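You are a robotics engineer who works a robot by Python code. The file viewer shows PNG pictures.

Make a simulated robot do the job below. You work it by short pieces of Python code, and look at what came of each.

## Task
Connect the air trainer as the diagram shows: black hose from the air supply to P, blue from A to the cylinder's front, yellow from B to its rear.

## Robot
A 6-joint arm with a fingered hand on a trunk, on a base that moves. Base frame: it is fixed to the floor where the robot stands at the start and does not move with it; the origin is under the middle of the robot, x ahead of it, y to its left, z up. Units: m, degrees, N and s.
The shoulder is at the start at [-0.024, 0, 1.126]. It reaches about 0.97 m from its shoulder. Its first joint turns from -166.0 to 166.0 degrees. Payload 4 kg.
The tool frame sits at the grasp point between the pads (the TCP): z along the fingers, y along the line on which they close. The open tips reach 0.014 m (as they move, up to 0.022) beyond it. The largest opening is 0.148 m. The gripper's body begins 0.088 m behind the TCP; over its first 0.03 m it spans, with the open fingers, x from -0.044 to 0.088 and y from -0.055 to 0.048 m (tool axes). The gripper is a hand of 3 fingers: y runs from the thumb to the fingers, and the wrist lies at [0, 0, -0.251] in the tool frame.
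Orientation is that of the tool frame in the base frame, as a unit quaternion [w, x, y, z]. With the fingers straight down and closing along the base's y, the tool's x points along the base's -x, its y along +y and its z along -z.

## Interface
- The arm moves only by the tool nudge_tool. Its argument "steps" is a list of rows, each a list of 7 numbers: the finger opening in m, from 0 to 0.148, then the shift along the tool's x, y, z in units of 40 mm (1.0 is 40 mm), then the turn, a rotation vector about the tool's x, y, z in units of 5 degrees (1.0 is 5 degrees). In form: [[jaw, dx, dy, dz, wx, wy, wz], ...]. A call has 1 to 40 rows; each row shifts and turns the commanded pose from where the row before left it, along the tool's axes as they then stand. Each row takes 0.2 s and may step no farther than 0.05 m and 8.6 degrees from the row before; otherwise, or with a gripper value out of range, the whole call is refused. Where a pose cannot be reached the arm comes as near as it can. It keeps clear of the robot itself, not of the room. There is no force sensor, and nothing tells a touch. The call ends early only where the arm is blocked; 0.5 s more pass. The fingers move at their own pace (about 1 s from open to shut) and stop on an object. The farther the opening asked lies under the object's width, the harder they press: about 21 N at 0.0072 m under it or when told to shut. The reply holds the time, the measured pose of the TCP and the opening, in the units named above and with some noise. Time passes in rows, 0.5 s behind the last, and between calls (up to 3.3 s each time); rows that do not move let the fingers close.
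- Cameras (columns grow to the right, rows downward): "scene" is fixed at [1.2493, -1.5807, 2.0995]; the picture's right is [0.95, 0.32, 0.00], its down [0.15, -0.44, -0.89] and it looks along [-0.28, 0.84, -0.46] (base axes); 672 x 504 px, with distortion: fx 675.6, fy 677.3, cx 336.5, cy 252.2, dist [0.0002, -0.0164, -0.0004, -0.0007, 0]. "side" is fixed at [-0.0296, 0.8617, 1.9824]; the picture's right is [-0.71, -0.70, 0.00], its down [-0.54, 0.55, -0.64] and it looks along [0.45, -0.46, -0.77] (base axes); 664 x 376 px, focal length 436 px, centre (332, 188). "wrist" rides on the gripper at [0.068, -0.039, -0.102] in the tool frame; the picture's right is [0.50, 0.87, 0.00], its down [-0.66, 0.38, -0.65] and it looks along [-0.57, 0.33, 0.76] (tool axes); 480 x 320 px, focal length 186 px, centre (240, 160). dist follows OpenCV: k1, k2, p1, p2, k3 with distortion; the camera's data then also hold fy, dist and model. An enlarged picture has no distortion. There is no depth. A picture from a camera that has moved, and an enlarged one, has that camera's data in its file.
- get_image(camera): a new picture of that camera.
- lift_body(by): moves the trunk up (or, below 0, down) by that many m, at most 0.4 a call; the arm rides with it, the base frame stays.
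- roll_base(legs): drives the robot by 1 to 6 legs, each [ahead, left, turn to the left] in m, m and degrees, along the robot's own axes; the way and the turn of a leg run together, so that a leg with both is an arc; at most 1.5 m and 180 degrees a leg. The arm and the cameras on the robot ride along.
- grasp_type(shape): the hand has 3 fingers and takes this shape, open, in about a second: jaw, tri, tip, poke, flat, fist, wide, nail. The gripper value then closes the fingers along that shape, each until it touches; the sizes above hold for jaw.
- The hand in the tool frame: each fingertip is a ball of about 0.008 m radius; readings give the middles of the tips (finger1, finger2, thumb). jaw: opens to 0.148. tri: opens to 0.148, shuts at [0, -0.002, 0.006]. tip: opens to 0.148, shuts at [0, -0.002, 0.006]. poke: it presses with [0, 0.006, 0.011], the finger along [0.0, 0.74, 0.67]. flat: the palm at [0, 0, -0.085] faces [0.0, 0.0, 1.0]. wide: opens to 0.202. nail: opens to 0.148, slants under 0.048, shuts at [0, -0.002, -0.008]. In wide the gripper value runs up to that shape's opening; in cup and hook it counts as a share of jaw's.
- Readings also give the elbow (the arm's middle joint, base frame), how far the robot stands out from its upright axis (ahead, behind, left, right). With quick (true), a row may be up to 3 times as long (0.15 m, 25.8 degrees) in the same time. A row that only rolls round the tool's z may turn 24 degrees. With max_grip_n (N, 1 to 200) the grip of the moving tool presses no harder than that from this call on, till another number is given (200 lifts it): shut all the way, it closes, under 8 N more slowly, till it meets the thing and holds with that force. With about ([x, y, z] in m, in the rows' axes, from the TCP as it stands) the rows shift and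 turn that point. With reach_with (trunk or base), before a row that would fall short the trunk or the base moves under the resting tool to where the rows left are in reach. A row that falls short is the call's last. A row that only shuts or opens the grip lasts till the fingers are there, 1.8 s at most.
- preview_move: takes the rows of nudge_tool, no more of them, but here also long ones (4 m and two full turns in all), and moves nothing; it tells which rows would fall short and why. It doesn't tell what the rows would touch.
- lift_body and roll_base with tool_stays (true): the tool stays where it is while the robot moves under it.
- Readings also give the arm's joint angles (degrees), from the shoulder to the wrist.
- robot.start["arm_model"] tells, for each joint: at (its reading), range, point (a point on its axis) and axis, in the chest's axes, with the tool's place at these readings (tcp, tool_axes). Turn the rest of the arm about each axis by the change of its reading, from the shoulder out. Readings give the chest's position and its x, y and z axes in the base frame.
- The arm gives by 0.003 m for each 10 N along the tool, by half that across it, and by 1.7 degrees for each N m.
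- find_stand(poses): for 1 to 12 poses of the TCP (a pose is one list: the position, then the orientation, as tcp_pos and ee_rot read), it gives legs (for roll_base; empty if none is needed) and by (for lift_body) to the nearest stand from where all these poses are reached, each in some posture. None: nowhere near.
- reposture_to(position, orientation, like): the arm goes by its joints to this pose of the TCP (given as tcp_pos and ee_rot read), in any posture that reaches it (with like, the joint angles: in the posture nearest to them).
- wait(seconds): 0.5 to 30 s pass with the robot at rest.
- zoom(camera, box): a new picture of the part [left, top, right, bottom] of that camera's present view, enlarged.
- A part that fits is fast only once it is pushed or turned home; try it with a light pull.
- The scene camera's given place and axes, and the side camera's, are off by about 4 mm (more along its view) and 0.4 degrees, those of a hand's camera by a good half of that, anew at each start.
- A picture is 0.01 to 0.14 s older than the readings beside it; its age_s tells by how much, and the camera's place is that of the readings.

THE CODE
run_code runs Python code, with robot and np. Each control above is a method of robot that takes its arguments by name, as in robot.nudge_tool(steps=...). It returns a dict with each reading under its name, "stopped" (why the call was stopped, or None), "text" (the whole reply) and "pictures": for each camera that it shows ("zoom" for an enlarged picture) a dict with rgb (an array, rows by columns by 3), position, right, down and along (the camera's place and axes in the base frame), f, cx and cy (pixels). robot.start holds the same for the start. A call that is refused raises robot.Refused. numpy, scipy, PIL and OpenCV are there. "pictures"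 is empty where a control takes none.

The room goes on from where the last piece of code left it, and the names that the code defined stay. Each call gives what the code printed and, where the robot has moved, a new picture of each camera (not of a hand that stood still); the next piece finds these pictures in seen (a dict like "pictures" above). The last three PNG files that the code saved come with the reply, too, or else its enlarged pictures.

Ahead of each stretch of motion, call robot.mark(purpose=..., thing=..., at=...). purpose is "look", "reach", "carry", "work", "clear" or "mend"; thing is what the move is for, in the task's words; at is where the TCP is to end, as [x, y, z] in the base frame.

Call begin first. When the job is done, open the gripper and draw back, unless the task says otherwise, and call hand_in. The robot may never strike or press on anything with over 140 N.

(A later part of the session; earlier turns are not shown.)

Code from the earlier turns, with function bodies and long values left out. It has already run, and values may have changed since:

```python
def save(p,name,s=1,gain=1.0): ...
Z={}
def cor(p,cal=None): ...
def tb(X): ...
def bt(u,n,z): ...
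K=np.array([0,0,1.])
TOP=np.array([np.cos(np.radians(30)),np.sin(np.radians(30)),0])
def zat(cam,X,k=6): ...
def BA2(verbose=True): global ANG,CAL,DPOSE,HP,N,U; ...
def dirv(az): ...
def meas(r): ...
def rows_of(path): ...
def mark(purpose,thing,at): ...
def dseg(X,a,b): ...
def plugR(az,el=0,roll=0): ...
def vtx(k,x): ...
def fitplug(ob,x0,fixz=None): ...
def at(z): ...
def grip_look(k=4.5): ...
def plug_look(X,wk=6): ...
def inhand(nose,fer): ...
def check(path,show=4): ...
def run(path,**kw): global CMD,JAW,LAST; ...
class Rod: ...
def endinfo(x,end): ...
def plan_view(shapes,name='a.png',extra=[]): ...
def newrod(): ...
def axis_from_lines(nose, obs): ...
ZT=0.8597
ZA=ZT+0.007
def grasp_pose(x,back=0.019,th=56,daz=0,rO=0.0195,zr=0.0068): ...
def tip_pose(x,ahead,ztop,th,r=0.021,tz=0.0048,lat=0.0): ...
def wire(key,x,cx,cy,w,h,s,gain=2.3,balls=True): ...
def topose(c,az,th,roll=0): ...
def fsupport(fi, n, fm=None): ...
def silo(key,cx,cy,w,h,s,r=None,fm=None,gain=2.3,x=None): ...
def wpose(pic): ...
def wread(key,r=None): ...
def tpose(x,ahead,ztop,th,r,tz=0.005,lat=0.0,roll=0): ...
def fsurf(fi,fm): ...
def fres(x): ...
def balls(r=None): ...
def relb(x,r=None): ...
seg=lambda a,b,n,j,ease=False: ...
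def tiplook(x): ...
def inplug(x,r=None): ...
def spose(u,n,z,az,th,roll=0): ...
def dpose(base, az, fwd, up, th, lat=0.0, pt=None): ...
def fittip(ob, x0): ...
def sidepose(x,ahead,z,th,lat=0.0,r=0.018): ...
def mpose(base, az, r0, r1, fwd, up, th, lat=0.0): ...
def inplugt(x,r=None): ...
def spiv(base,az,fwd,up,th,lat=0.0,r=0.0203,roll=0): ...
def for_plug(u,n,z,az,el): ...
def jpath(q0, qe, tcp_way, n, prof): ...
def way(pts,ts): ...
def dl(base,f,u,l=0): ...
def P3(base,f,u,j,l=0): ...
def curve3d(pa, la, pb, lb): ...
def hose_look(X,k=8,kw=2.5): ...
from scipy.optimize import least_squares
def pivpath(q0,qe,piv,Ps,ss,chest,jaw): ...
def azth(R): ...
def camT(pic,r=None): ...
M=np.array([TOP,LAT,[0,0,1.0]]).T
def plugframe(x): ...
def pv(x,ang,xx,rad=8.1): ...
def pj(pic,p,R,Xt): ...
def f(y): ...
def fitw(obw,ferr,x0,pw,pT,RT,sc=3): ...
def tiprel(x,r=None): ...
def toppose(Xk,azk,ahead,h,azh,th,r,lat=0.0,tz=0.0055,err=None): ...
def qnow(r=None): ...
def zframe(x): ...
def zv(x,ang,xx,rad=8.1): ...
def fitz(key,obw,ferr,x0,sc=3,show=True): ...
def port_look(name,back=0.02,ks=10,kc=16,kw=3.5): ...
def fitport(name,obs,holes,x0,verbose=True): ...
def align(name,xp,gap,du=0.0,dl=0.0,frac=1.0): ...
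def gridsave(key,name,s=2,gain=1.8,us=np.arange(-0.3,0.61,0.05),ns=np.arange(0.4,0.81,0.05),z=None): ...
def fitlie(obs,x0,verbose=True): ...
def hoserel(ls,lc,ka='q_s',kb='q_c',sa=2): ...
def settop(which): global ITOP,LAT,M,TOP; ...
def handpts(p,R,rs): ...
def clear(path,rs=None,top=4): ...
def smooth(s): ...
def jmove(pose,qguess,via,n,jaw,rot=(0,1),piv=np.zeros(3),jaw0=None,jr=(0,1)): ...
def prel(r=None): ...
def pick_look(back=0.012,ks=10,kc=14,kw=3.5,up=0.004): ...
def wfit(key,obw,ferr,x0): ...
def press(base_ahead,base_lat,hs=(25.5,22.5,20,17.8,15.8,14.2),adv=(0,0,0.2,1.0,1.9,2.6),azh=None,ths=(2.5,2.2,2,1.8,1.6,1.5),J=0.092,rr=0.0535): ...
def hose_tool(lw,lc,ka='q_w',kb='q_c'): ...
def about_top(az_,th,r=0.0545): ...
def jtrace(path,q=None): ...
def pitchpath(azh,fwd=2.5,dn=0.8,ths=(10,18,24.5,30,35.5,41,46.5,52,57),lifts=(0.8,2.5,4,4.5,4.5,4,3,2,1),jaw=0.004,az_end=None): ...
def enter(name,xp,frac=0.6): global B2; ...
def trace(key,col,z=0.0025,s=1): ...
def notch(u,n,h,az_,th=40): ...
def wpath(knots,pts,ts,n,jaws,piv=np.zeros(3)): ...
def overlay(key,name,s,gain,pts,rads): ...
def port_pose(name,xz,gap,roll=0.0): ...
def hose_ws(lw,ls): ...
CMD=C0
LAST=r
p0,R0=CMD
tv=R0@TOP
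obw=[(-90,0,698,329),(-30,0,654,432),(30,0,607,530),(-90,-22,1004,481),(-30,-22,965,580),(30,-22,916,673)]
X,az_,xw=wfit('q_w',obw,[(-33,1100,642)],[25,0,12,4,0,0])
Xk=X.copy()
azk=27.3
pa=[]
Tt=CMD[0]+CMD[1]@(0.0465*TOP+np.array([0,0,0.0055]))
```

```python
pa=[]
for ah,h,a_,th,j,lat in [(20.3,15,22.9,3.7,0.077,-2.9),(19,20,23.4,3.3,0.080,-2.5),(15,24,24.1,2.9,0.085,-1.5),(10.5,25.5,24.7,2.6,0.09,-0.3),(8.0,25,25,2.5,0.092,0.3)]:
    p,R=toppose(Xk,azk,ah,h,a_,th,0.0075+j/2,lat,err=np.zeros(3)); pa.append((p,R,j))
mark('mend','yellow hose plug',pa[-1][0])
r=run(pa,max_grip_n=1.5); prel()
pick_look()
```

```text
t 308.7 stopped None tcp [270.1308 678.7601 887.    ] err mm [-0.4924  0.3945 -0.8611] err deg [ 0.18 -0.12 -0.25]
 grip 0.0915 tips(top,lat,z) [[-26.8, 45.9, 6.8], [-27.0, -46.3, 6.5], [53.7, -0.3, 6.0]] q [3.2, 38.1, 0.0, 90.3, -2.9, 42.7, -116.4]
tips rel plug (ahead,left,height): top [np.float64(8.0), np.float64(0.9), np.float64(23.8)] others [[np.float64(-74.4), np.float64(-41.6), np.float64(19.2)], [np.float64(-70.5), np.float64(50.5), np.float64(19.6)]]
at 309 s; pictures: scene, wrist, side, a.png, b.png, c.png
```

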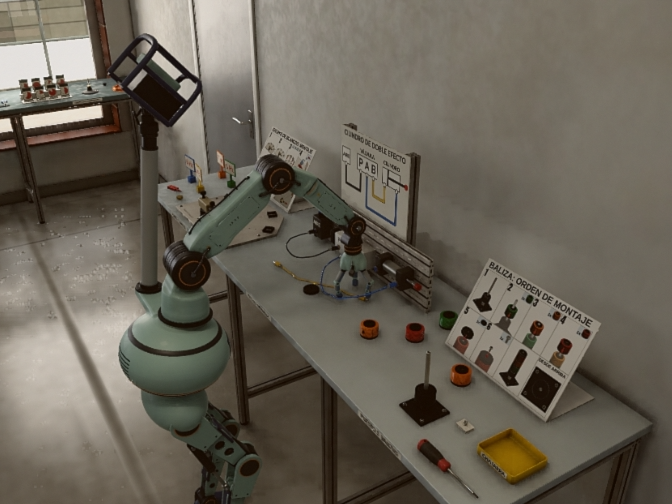

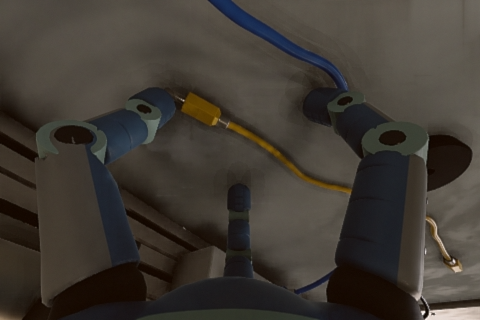

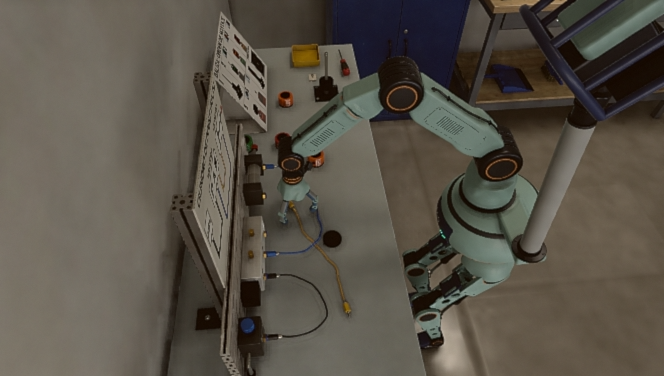

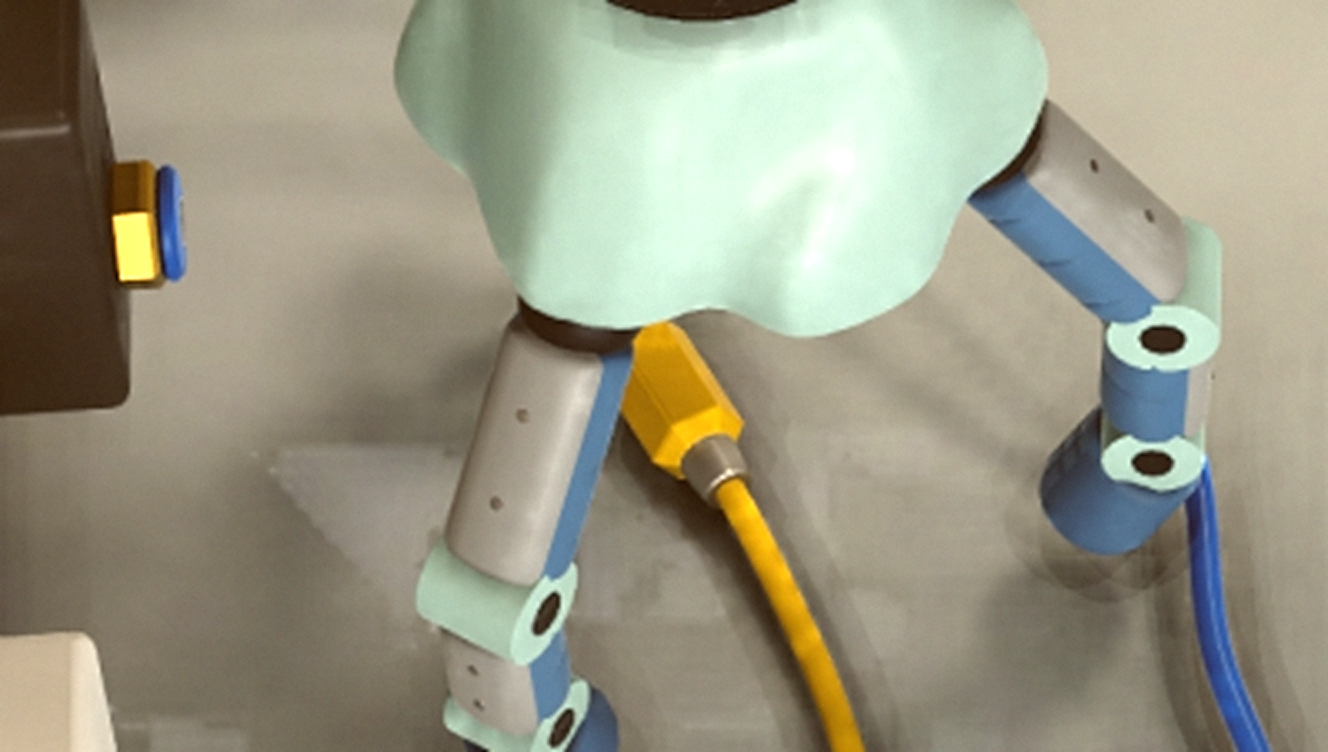

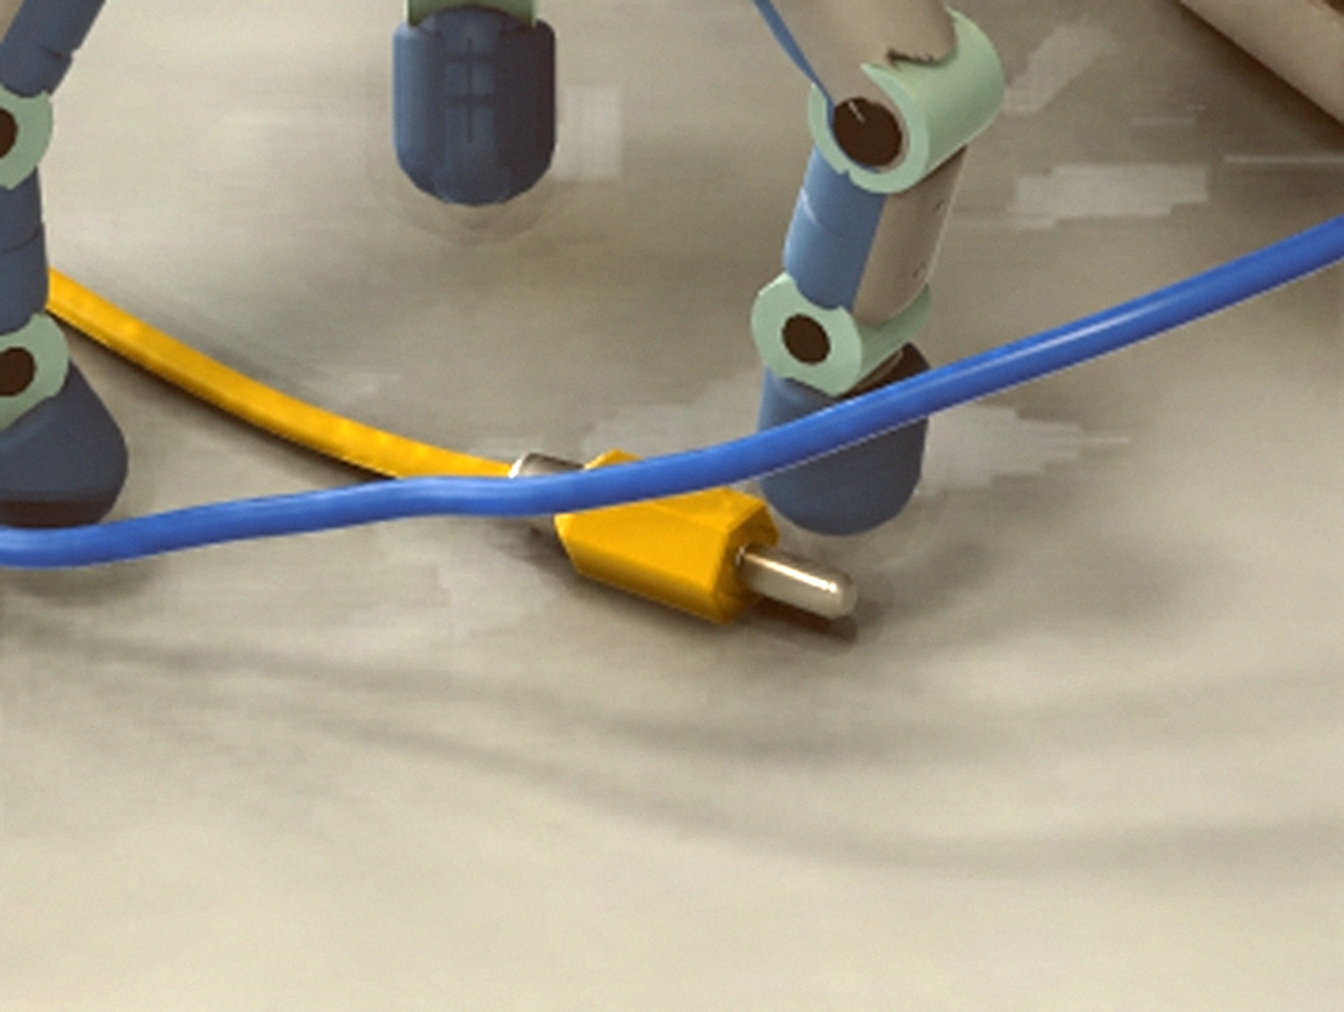

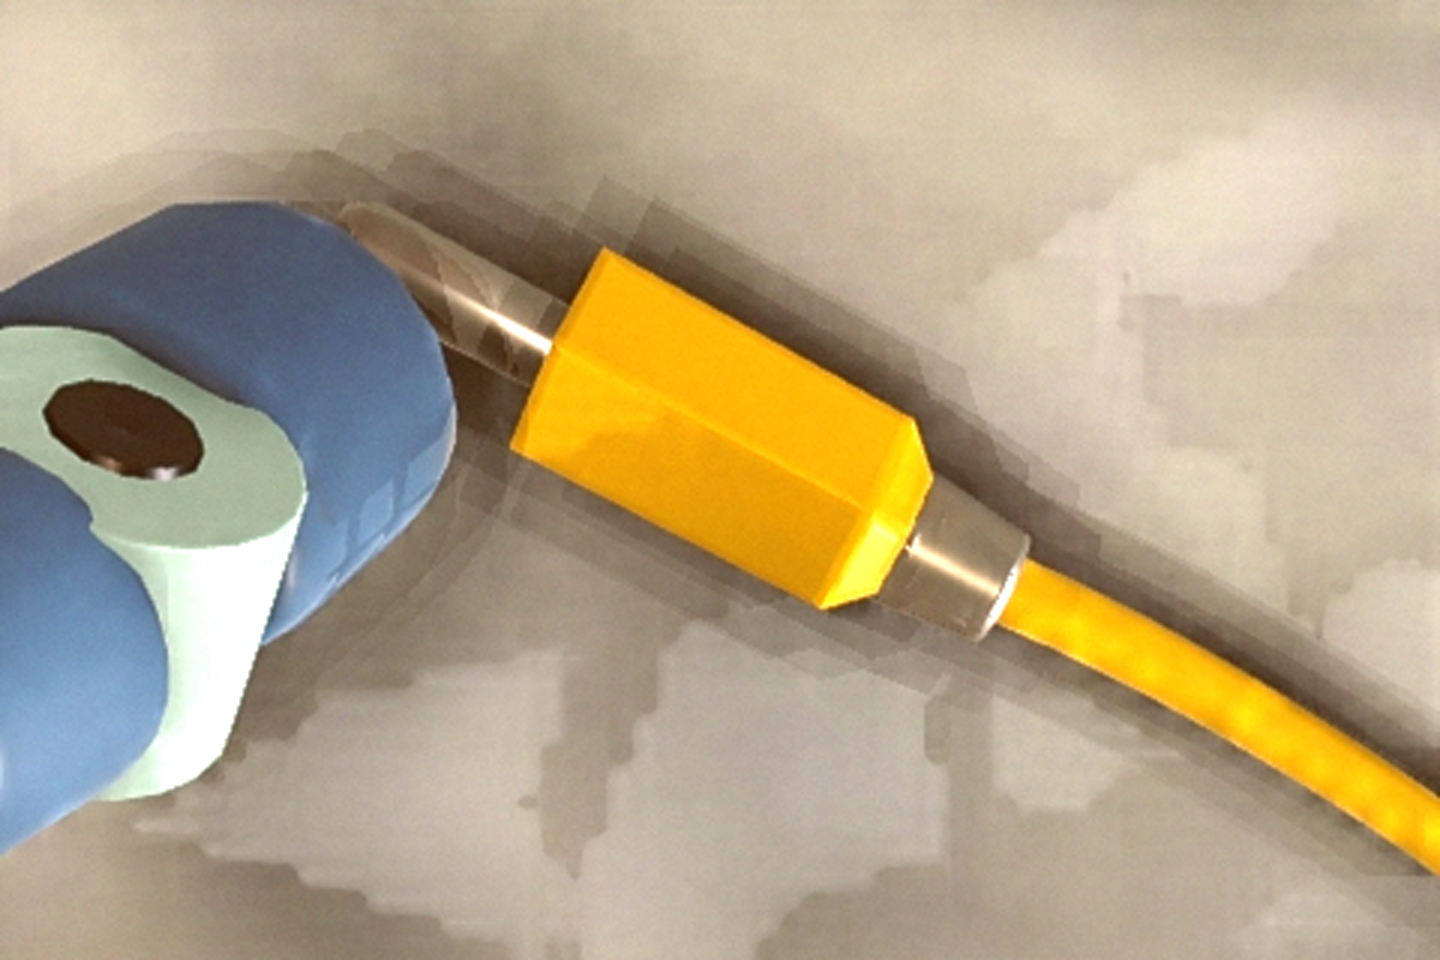

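```python
obw=[(-90,0,606,249),(-30,0,554,347),(30,0,511,445),(-90,-22,914,418),(-30,-22,864,508),(30,-22,820,609)]
X,az_,xw=wfit('q_w',obw,[(-33,1006,588)],[45,0,22,3,0,0])
pm,Rm=meas(LAST); T=pm+np.array(LAST['fingertips'])@Rm.T
Z['f_s']=zat('side',T[0],12); Z['f_c']=zat('scene',T[0],14); Z['f_w']=zat('wrist',T[0],3)
save(Z['f_s'],'a.png',2,2.0); save(Z['f_c'],'b.png',2,2.2); save(Z['f_w'],'c.png',3,2.6)
```

```text
[43.9  1.  25.1  6.3 -1.7  0.9] 2.26
hex front [0.3114 0.6968 0.864 ] h 4.3 az 26.5 el -3.6 rel old [-1.   0.1]
  tip rel plug [-73.6 -42.8  10.3]
  tip rel plug [-71.1  49.4  10.9]
  tip rel plug [ 7.7  1.  20.1]
at 309 s; pictures: a.png, b.png, c.png
```

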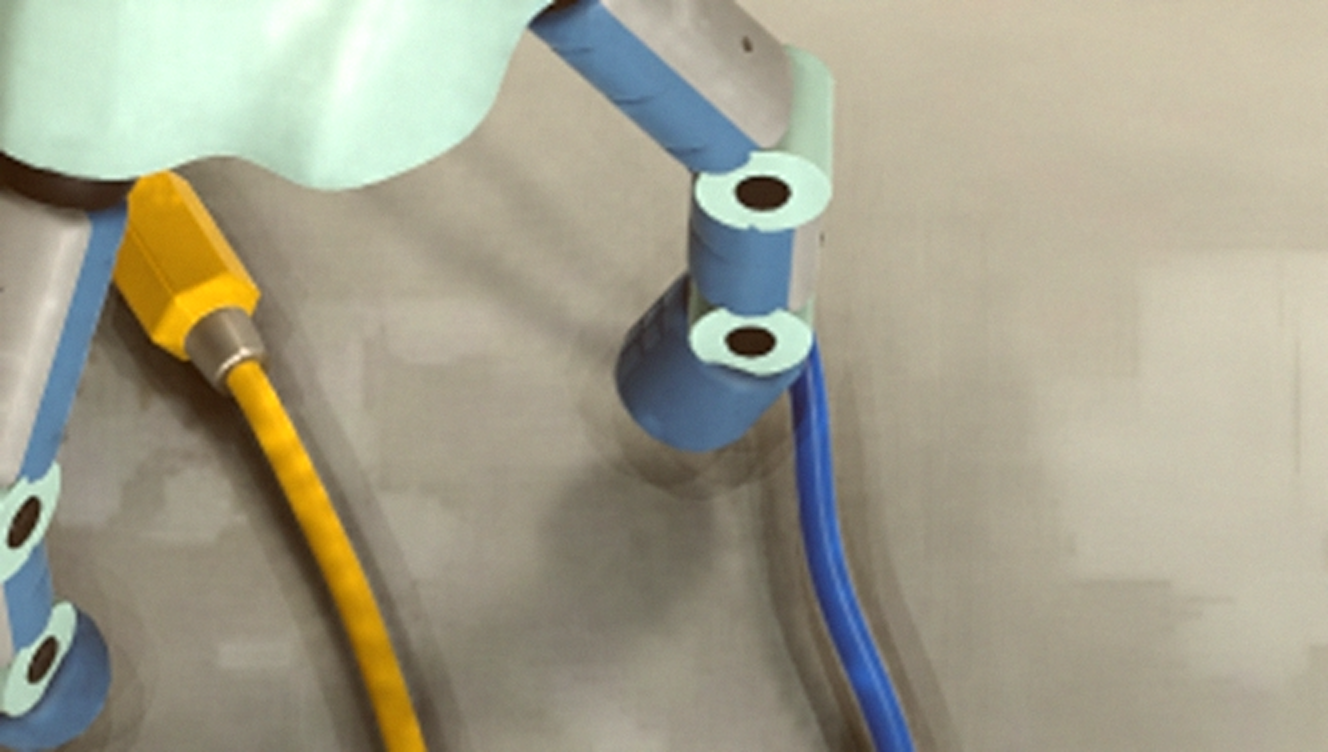

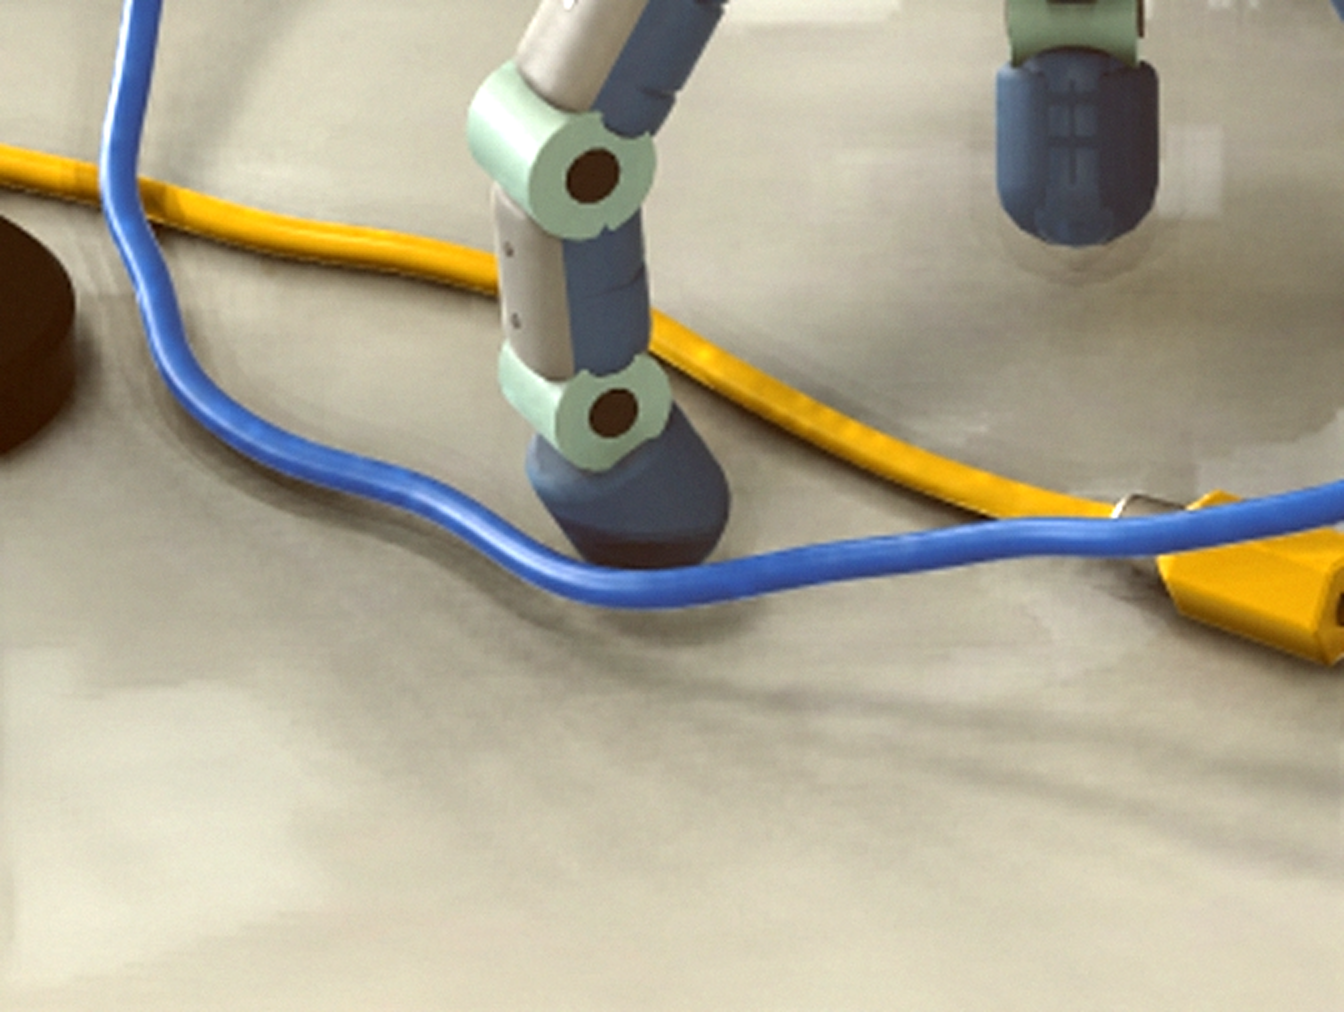

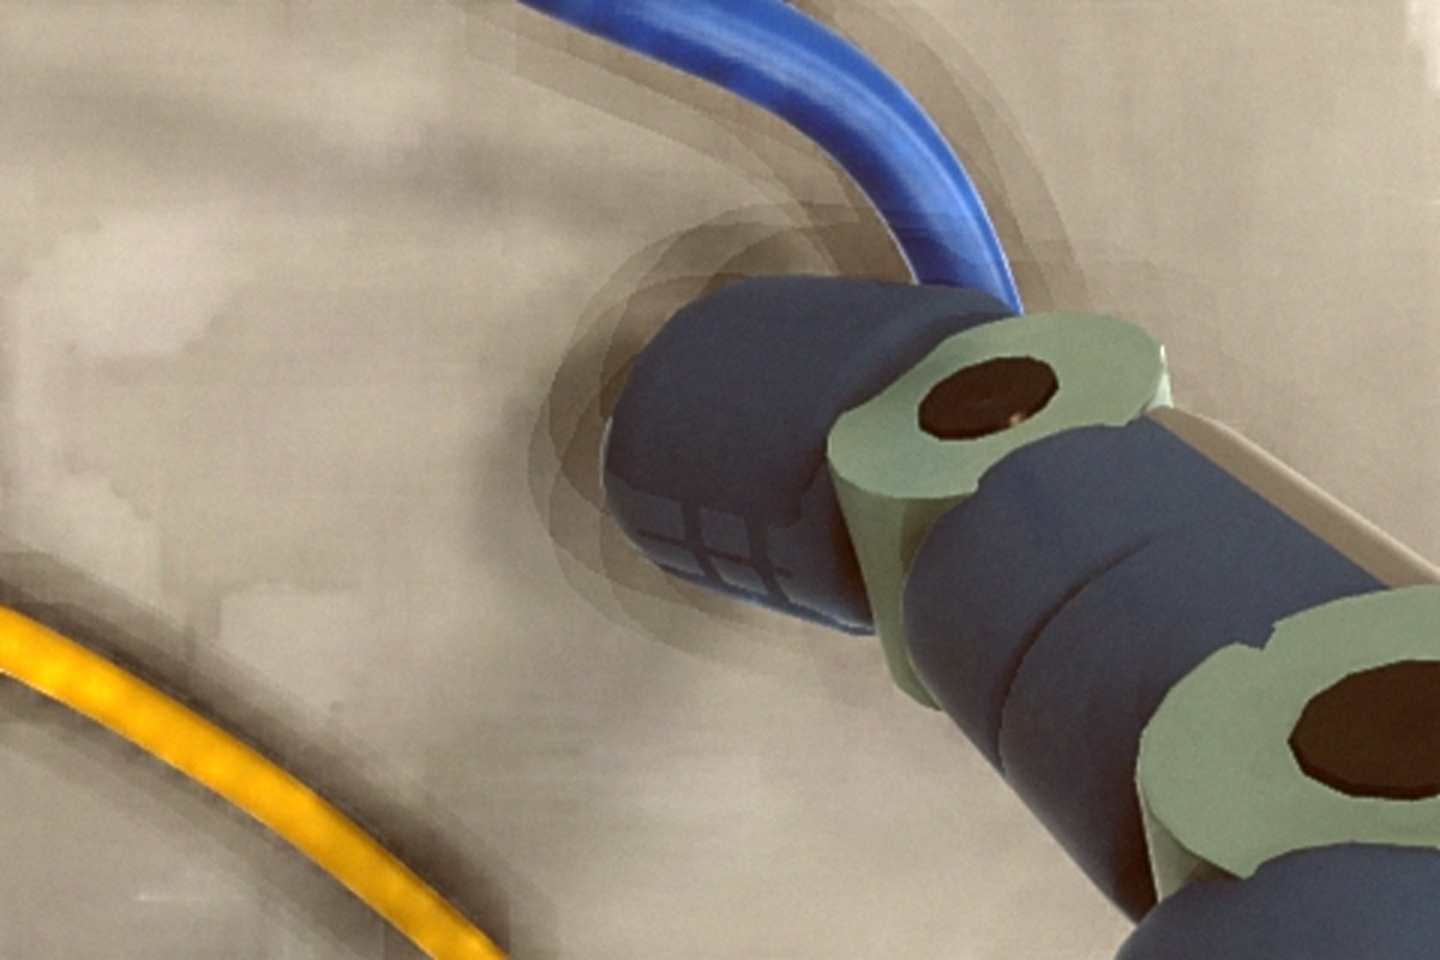

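```python
def wflat(key,obw,ferr,x0,h=7.0):
    pw=cor(Z[key]); pT,RT=wpose(Z[key]); pm,Rm=meas(LAST)
    def f(x):
        e=[]
        for a,xx,u,v in obw: e+=list(pj(pw,pT,RT,pv(x,a,xx))*3-(u,v))
        for xx,u,v in ferr: e+=list(pj(pw,pT,RT,pv(x,0,xx,0))*3-(u,v))
        a,s,t=plugframe(x); X=pm+Rm@(M@(x[:3]*1e-3)); ak=Rm@(M@a)
        e+=[30*((X[2]-ZT)*1e3-h),30*np.degrees(ak[2])]
        return np.array(e)
    o=least_squares(f,np.array(x0,float)); x=o.x; print(np.round(x,1),np.round(o.fun,1))
    a,s,t=plugframe(x); X=pm+Rm@(M@(x[:3]*1e-3)); ak=Rm@(M@a); az_=np.degrees(np.arctan2(ak@N,ak@U)); d=X-Xk
    print('hex front',np.round(tb(X),4),'az',round(az_,1),'rel old',np.round([d@dirv(azk)*1e3,d@dirv(azk+90)*1e3],1)); tiprel(x)
    return X,az_,x
wflat('q_w',obw,[(-33,1006,588)],xw)
x=fitlie({'q_s':[(-33,728,487),(-24,705,450)],'q_c':[(15,848,597),(0,742,562)]},[0.311,0.697,27]); d=bt(x[0],x[1],ZA)-Xk; print(d@dirv(azk)*1e3,d@dirv(azk+90)*1e3)
```

```text
[44.3  2.3 22.4  2.7  0.   0.3] [-3.4 -3.  -3.3 -4.1 -2.3  3.4  0.5 -0.2  8.9  6.   1.6 -0.7 -1.9  0.1
 -1.1 -0.2]
hex front [0.3122 0.6957 0.8667] az 24.7 rel old [-0.7 -1.2]
  tip rel plug [-71.7 -43.7  12.3]
  tip rel plug [-72.   48.5  12.6]
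  tip rel plug [ 8.6  2.6 16.9]
plug [ 0.3111  0.696  25.132  -0.3579] rms 0.97
-1.562723148381251 -0.4303756782225461
at 309 s; pictures: none, as the robot has not moved
```

```python
azk=25.5; azh=24.6
pa=press(7.0,-1.3,hs=(22.5,20,17.6,15.5,13.7,12.5),adv=(0.3,0.2,0.8,1.7,2.5,2.9),azh=azh,ths=(2.3,2.1,1.9,1.7,1.5,1.4))
mark('mend','yellow hose plug',pa[-1][0])
r=run(pa,max_grip_n=1.5); prel()
pick_look()
```

```text
t 310.8 stopped None tcp [274.4839 677.4407 878.2   ] err mm [ 1.4298 -0.4474  1.8088] err deg [ 0.37 -0.24  0.09]
 grip 0.0931 tips(top,lat,z) [[-26.8, 45.9, 6.8], [-27.0, -46.3, 6.5], [55.0, 0.3, 6.0]] q [3.9, 39.3, 0.0, 90.0, -1.3, 42.2, -118.2]
tips rel plug (ahead,left,height): top [np.float64(12.5), np.float64(-2.5), np.float64(14.2)] others [[np.float64(-69.8), np.float64(-47.0), np.float64(10.7)], [np.float64(-68.7), np.float64(45.2), np.float64(11.4)]]
at 311 s; pictures: scene, wrist, side, a.png, b.png, c.png
```

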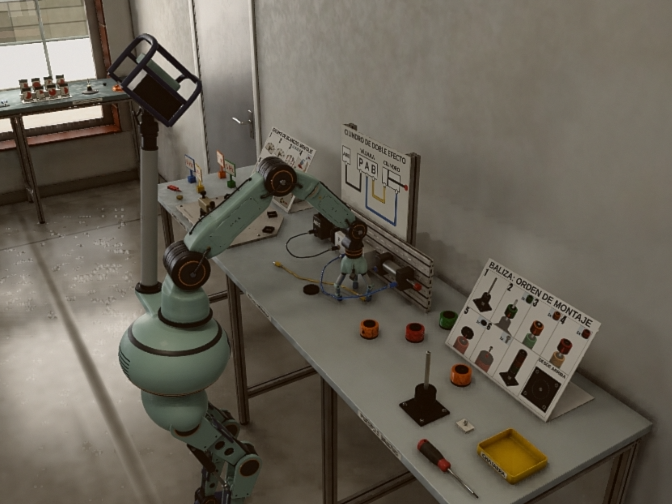

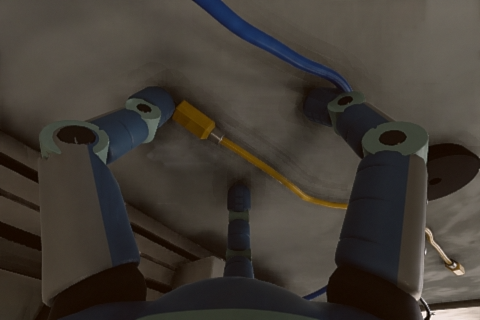

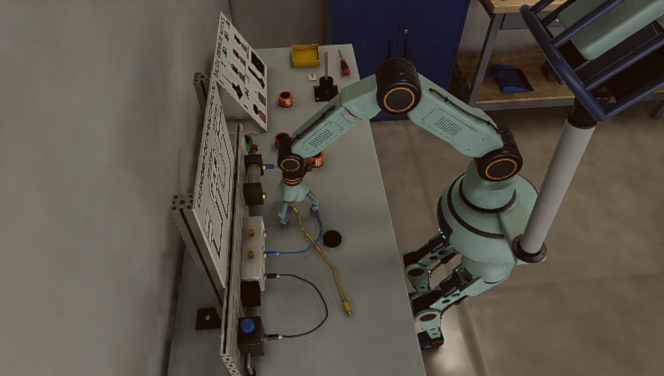

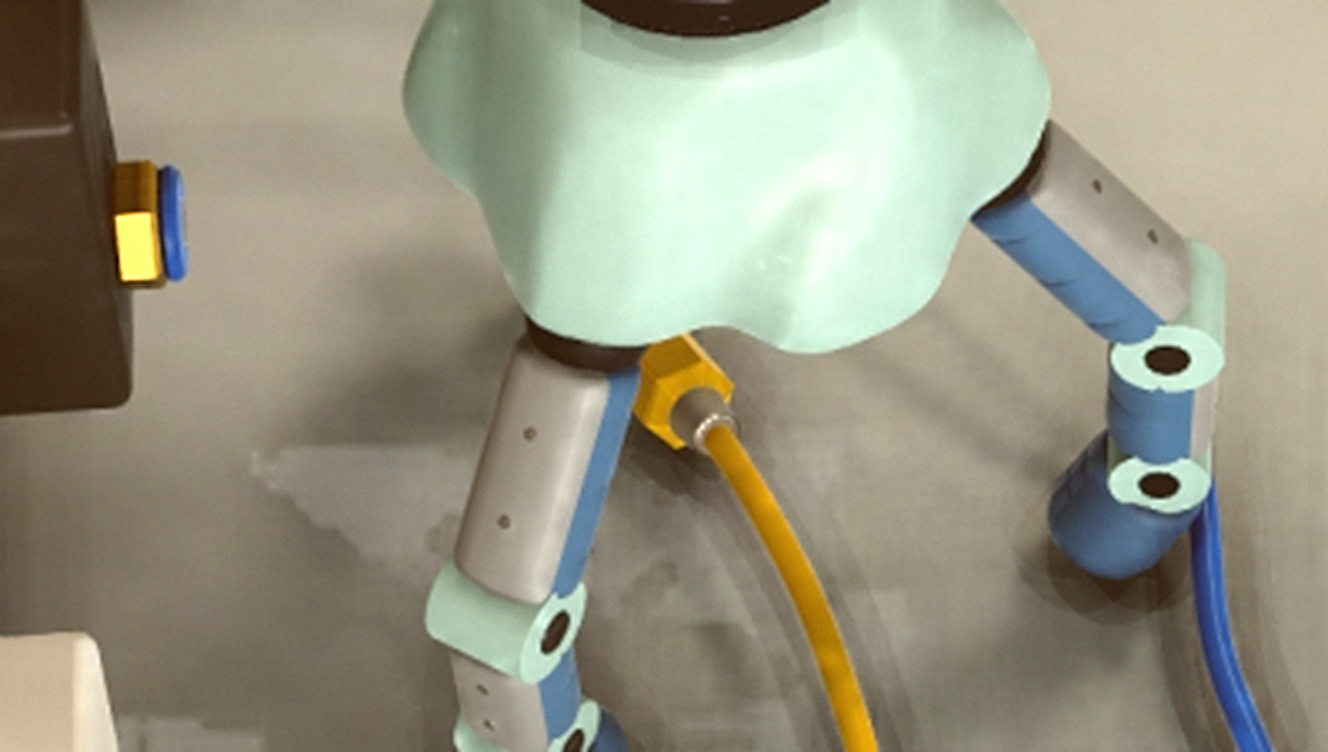

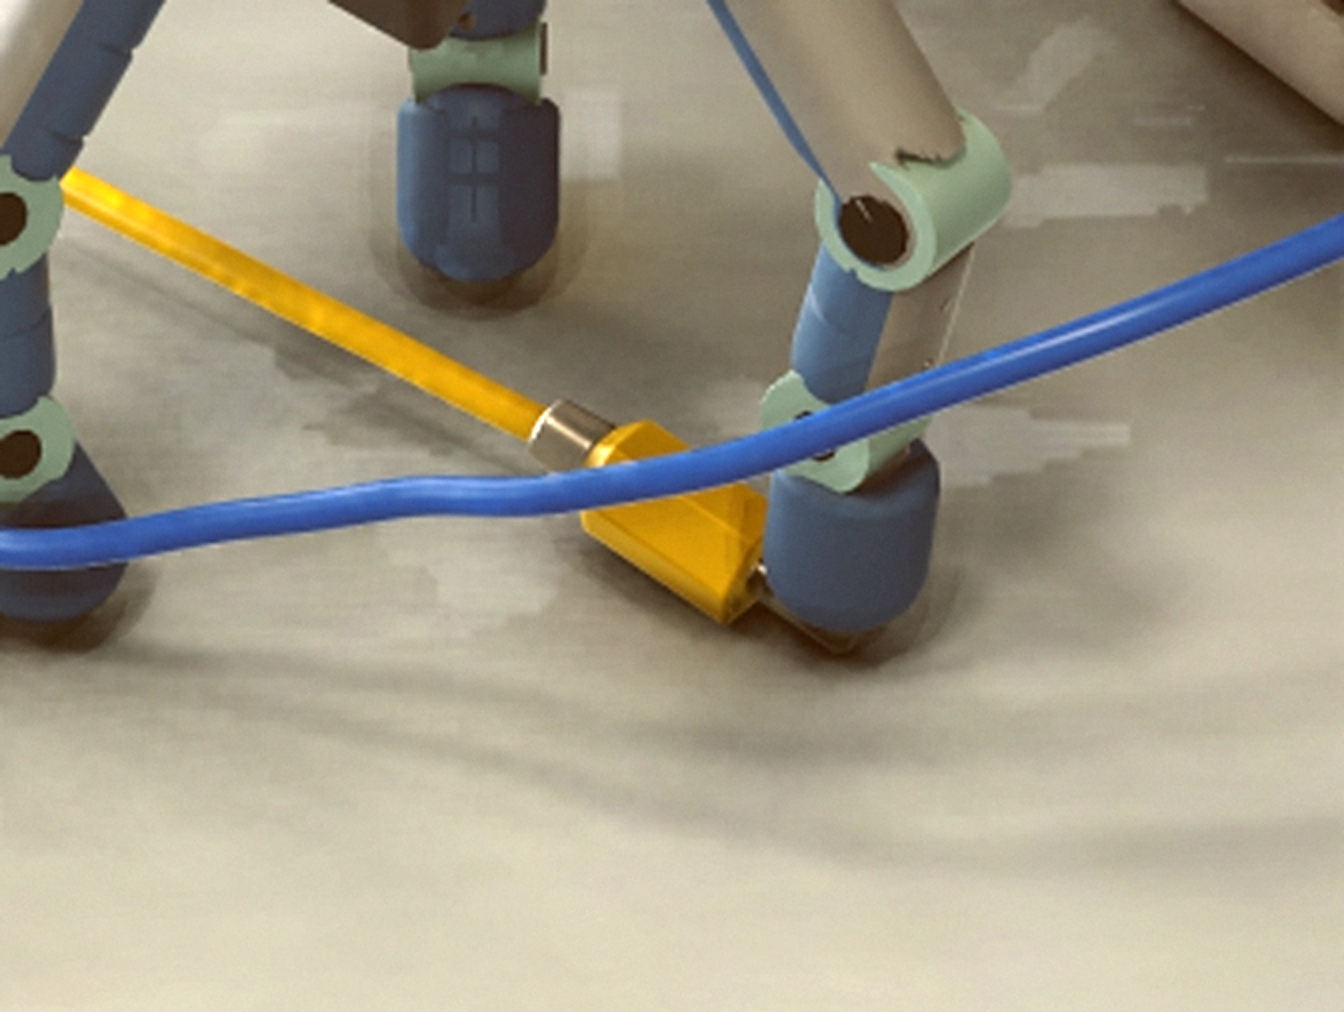

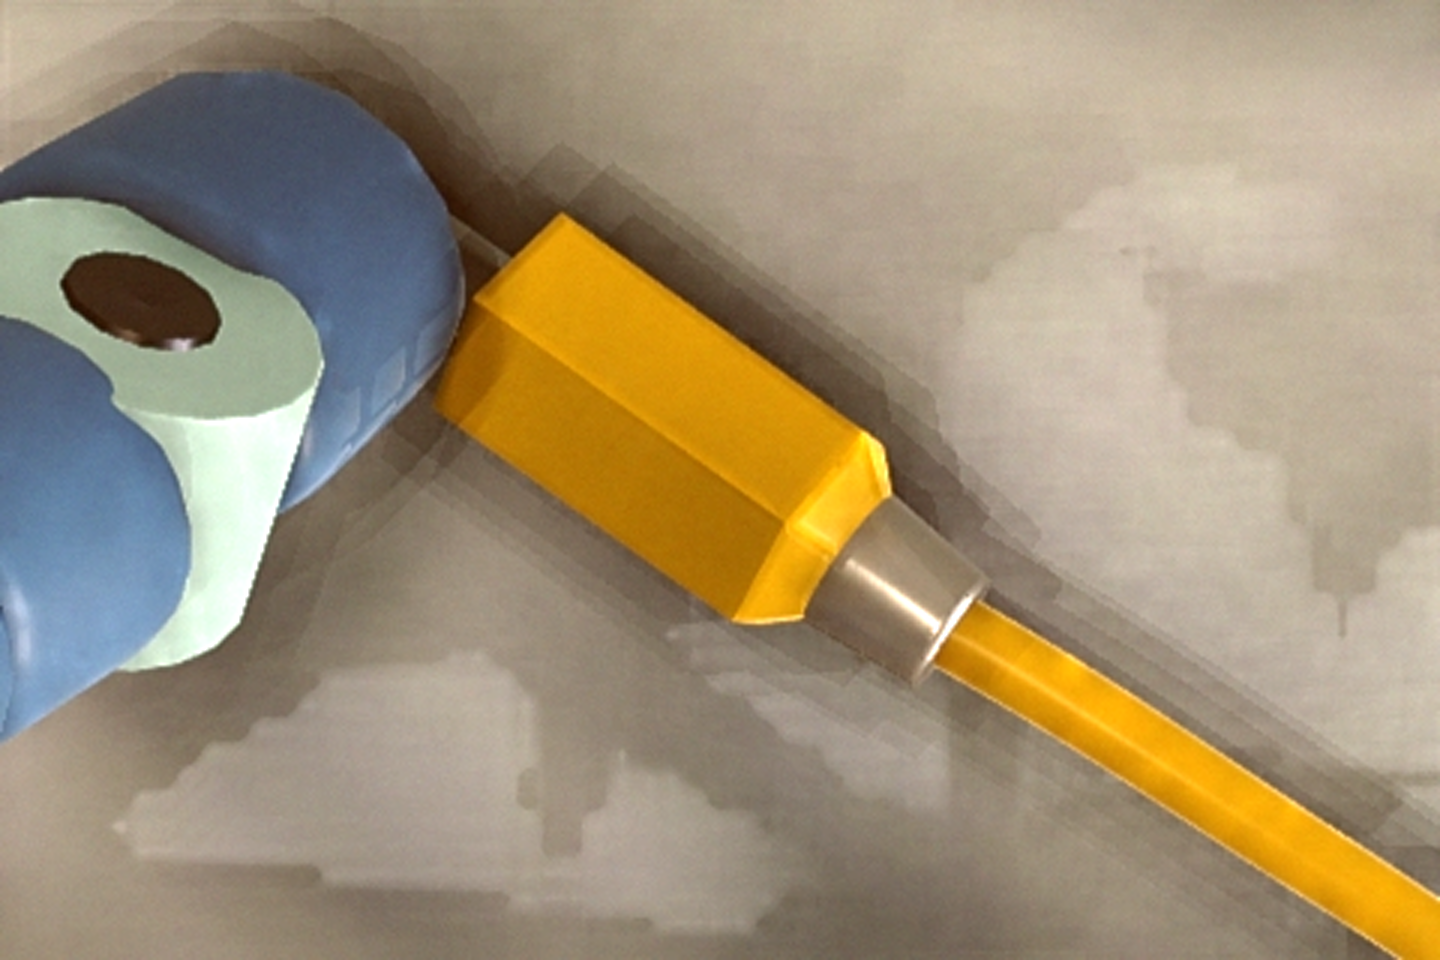

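```python
obw=[(-90,0,563,212),(-30,0,474,298),(30,0,436,410),(-90,-22,864,431),(-30,-22,785,519),(30,-22,735,621)]
X,az_,xw=wfit('q_w',obw,[(-33,952,632)],[45,0,12,15,0,0])
hose_ws([(960,633),(1100,725),(1200,790),(1300,853),(1430,940)],[(717,437),(760,500),(795,565),(830,640),(857,735)])
```

```text
[44.8 -0.1 12.7 20.1 -0.3  0.2] 1.3
hex front [0.3155 0.6964 0.8669] h 7.2 az 25.1 el -18.3 rel old [ 2.6 -2. ]
  tip rel plug [-69.5 -45.6 -19.1]
  tip rel plug [-69.4  46.6 -18.8]
  tip rel plug [ 7.2 -0.4  9.8]
1.08 [13.2 -1.7  3.9] 15.0
0.08 [ 2.9 -1.7  1. ] 17.5
0.04 [-4.8 -2.  -0.4] 18.8
0.02 [-13.   -2.7  -1.3] 19.4
0.01 [-24.4  -4.   -2.5] 20.3
at 311 s; pictures: none, as the robot has not moved
```

```python
pa=[]
for th_i,dz in [(1.3,0.3),(1.25,0.5),(1.25,0.6),(1.3,0.6),(1.4,0.6)]:
    p,R=about_top(azh,th_i); pa.append((p-K*dz*1e-3,R,0.004))
mark('mend','yellow hose plug',pa[-1][0])
r=run(pa,max_grip_n=1.6); prel()
rt=(np.array(r['fingertips'])@TOP)[ITOP]*1e3
extra=0.0 if rt>49 else 0.6
pa=[]
for th_i,dz in [(1.5,0.5),(1.7,1),(1.9,1),(2.1,1),(2.2,1),(2.3,1),(2.3,1)]:
    p,R=about_top(azh,th_i,r=rt*1e-3); pa.append((p-K*dz*extra*1e-3,R,0.004))
r=run(pa,max_grip_n=1.6); prel()
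```

```text
t 312.3 stopped None tcp [273.8566 678.3499 878.    ] err mm [0.8025 0.4617 2.2088] err deg [ 0.   -0.27  0.24]
 grip 0.062 tips(top,lat,z) [[-17.6, 31.9, 6.2], [-18.6, -31.2, 6.1], [42.8, 0.1, 5.7]] q [3.9, 39.5, 0.0, 89.6, -1.4, 42.7, -118.2]
tips rel plug (ahead,left,height): top [np.float64(0.2), np.float64(-1.0), np.float64(13.8)] others [[np.float64(-60.6), np.float64(-32.1), np.float64(11.7)], [np.float64(-60.8), np.float64(31.0), np.float64(11.6)]]
t 314.4 stopped None tcp [273.4726 678.8108 876.    ] err mm [0.4787 0.9503 1.4835] err deg [ 0.18 -0.16 -0.01]
 grip 0.0359 tips(top,lat,z) [[-5.6, 10.0, 4.9], [-6.5, -10.4, 4.6], [38.8, -0.4, 6.0]] q [3.5, 39.3, 0.0, 90.2, -2.5, 41.7, -116.7]
tips rel plug (ahead,left,height): top [np.float64(-3.9), np.float64(-0.0), np.float64(12.0)] others [[np.float64(-48.5), np.float64(-9.7), np.float64(11.1)], [np.float64(-49.1), np.float64(10.7), np.float64(11.4)]]
at 314 s; pictures: scene, wrist, side
```

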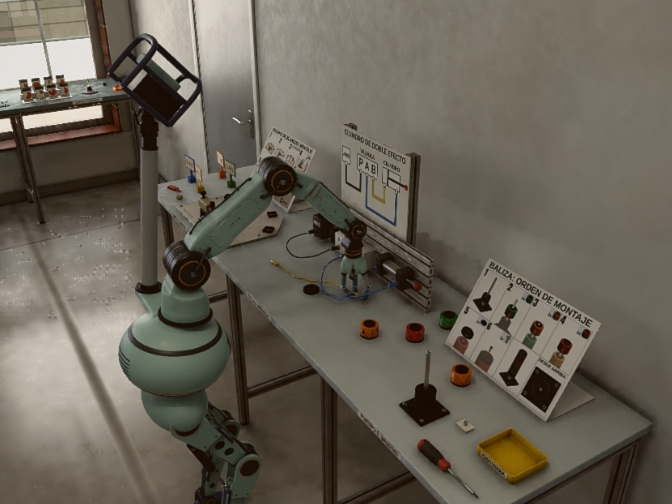

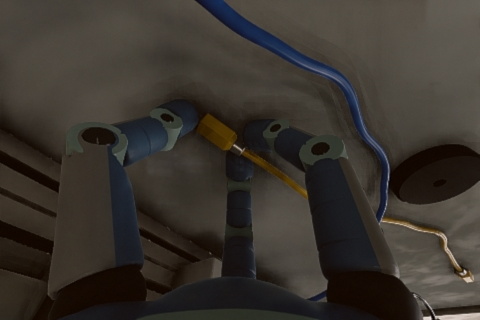

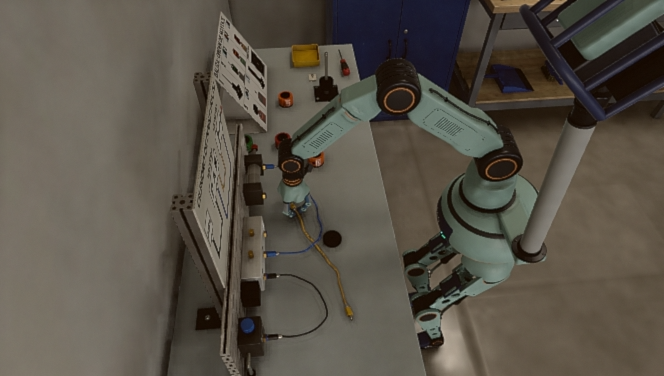

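```python
pick_look(back=0.035)
```

```text
at 314 s; pictures: a.png, b.png, c.png
```

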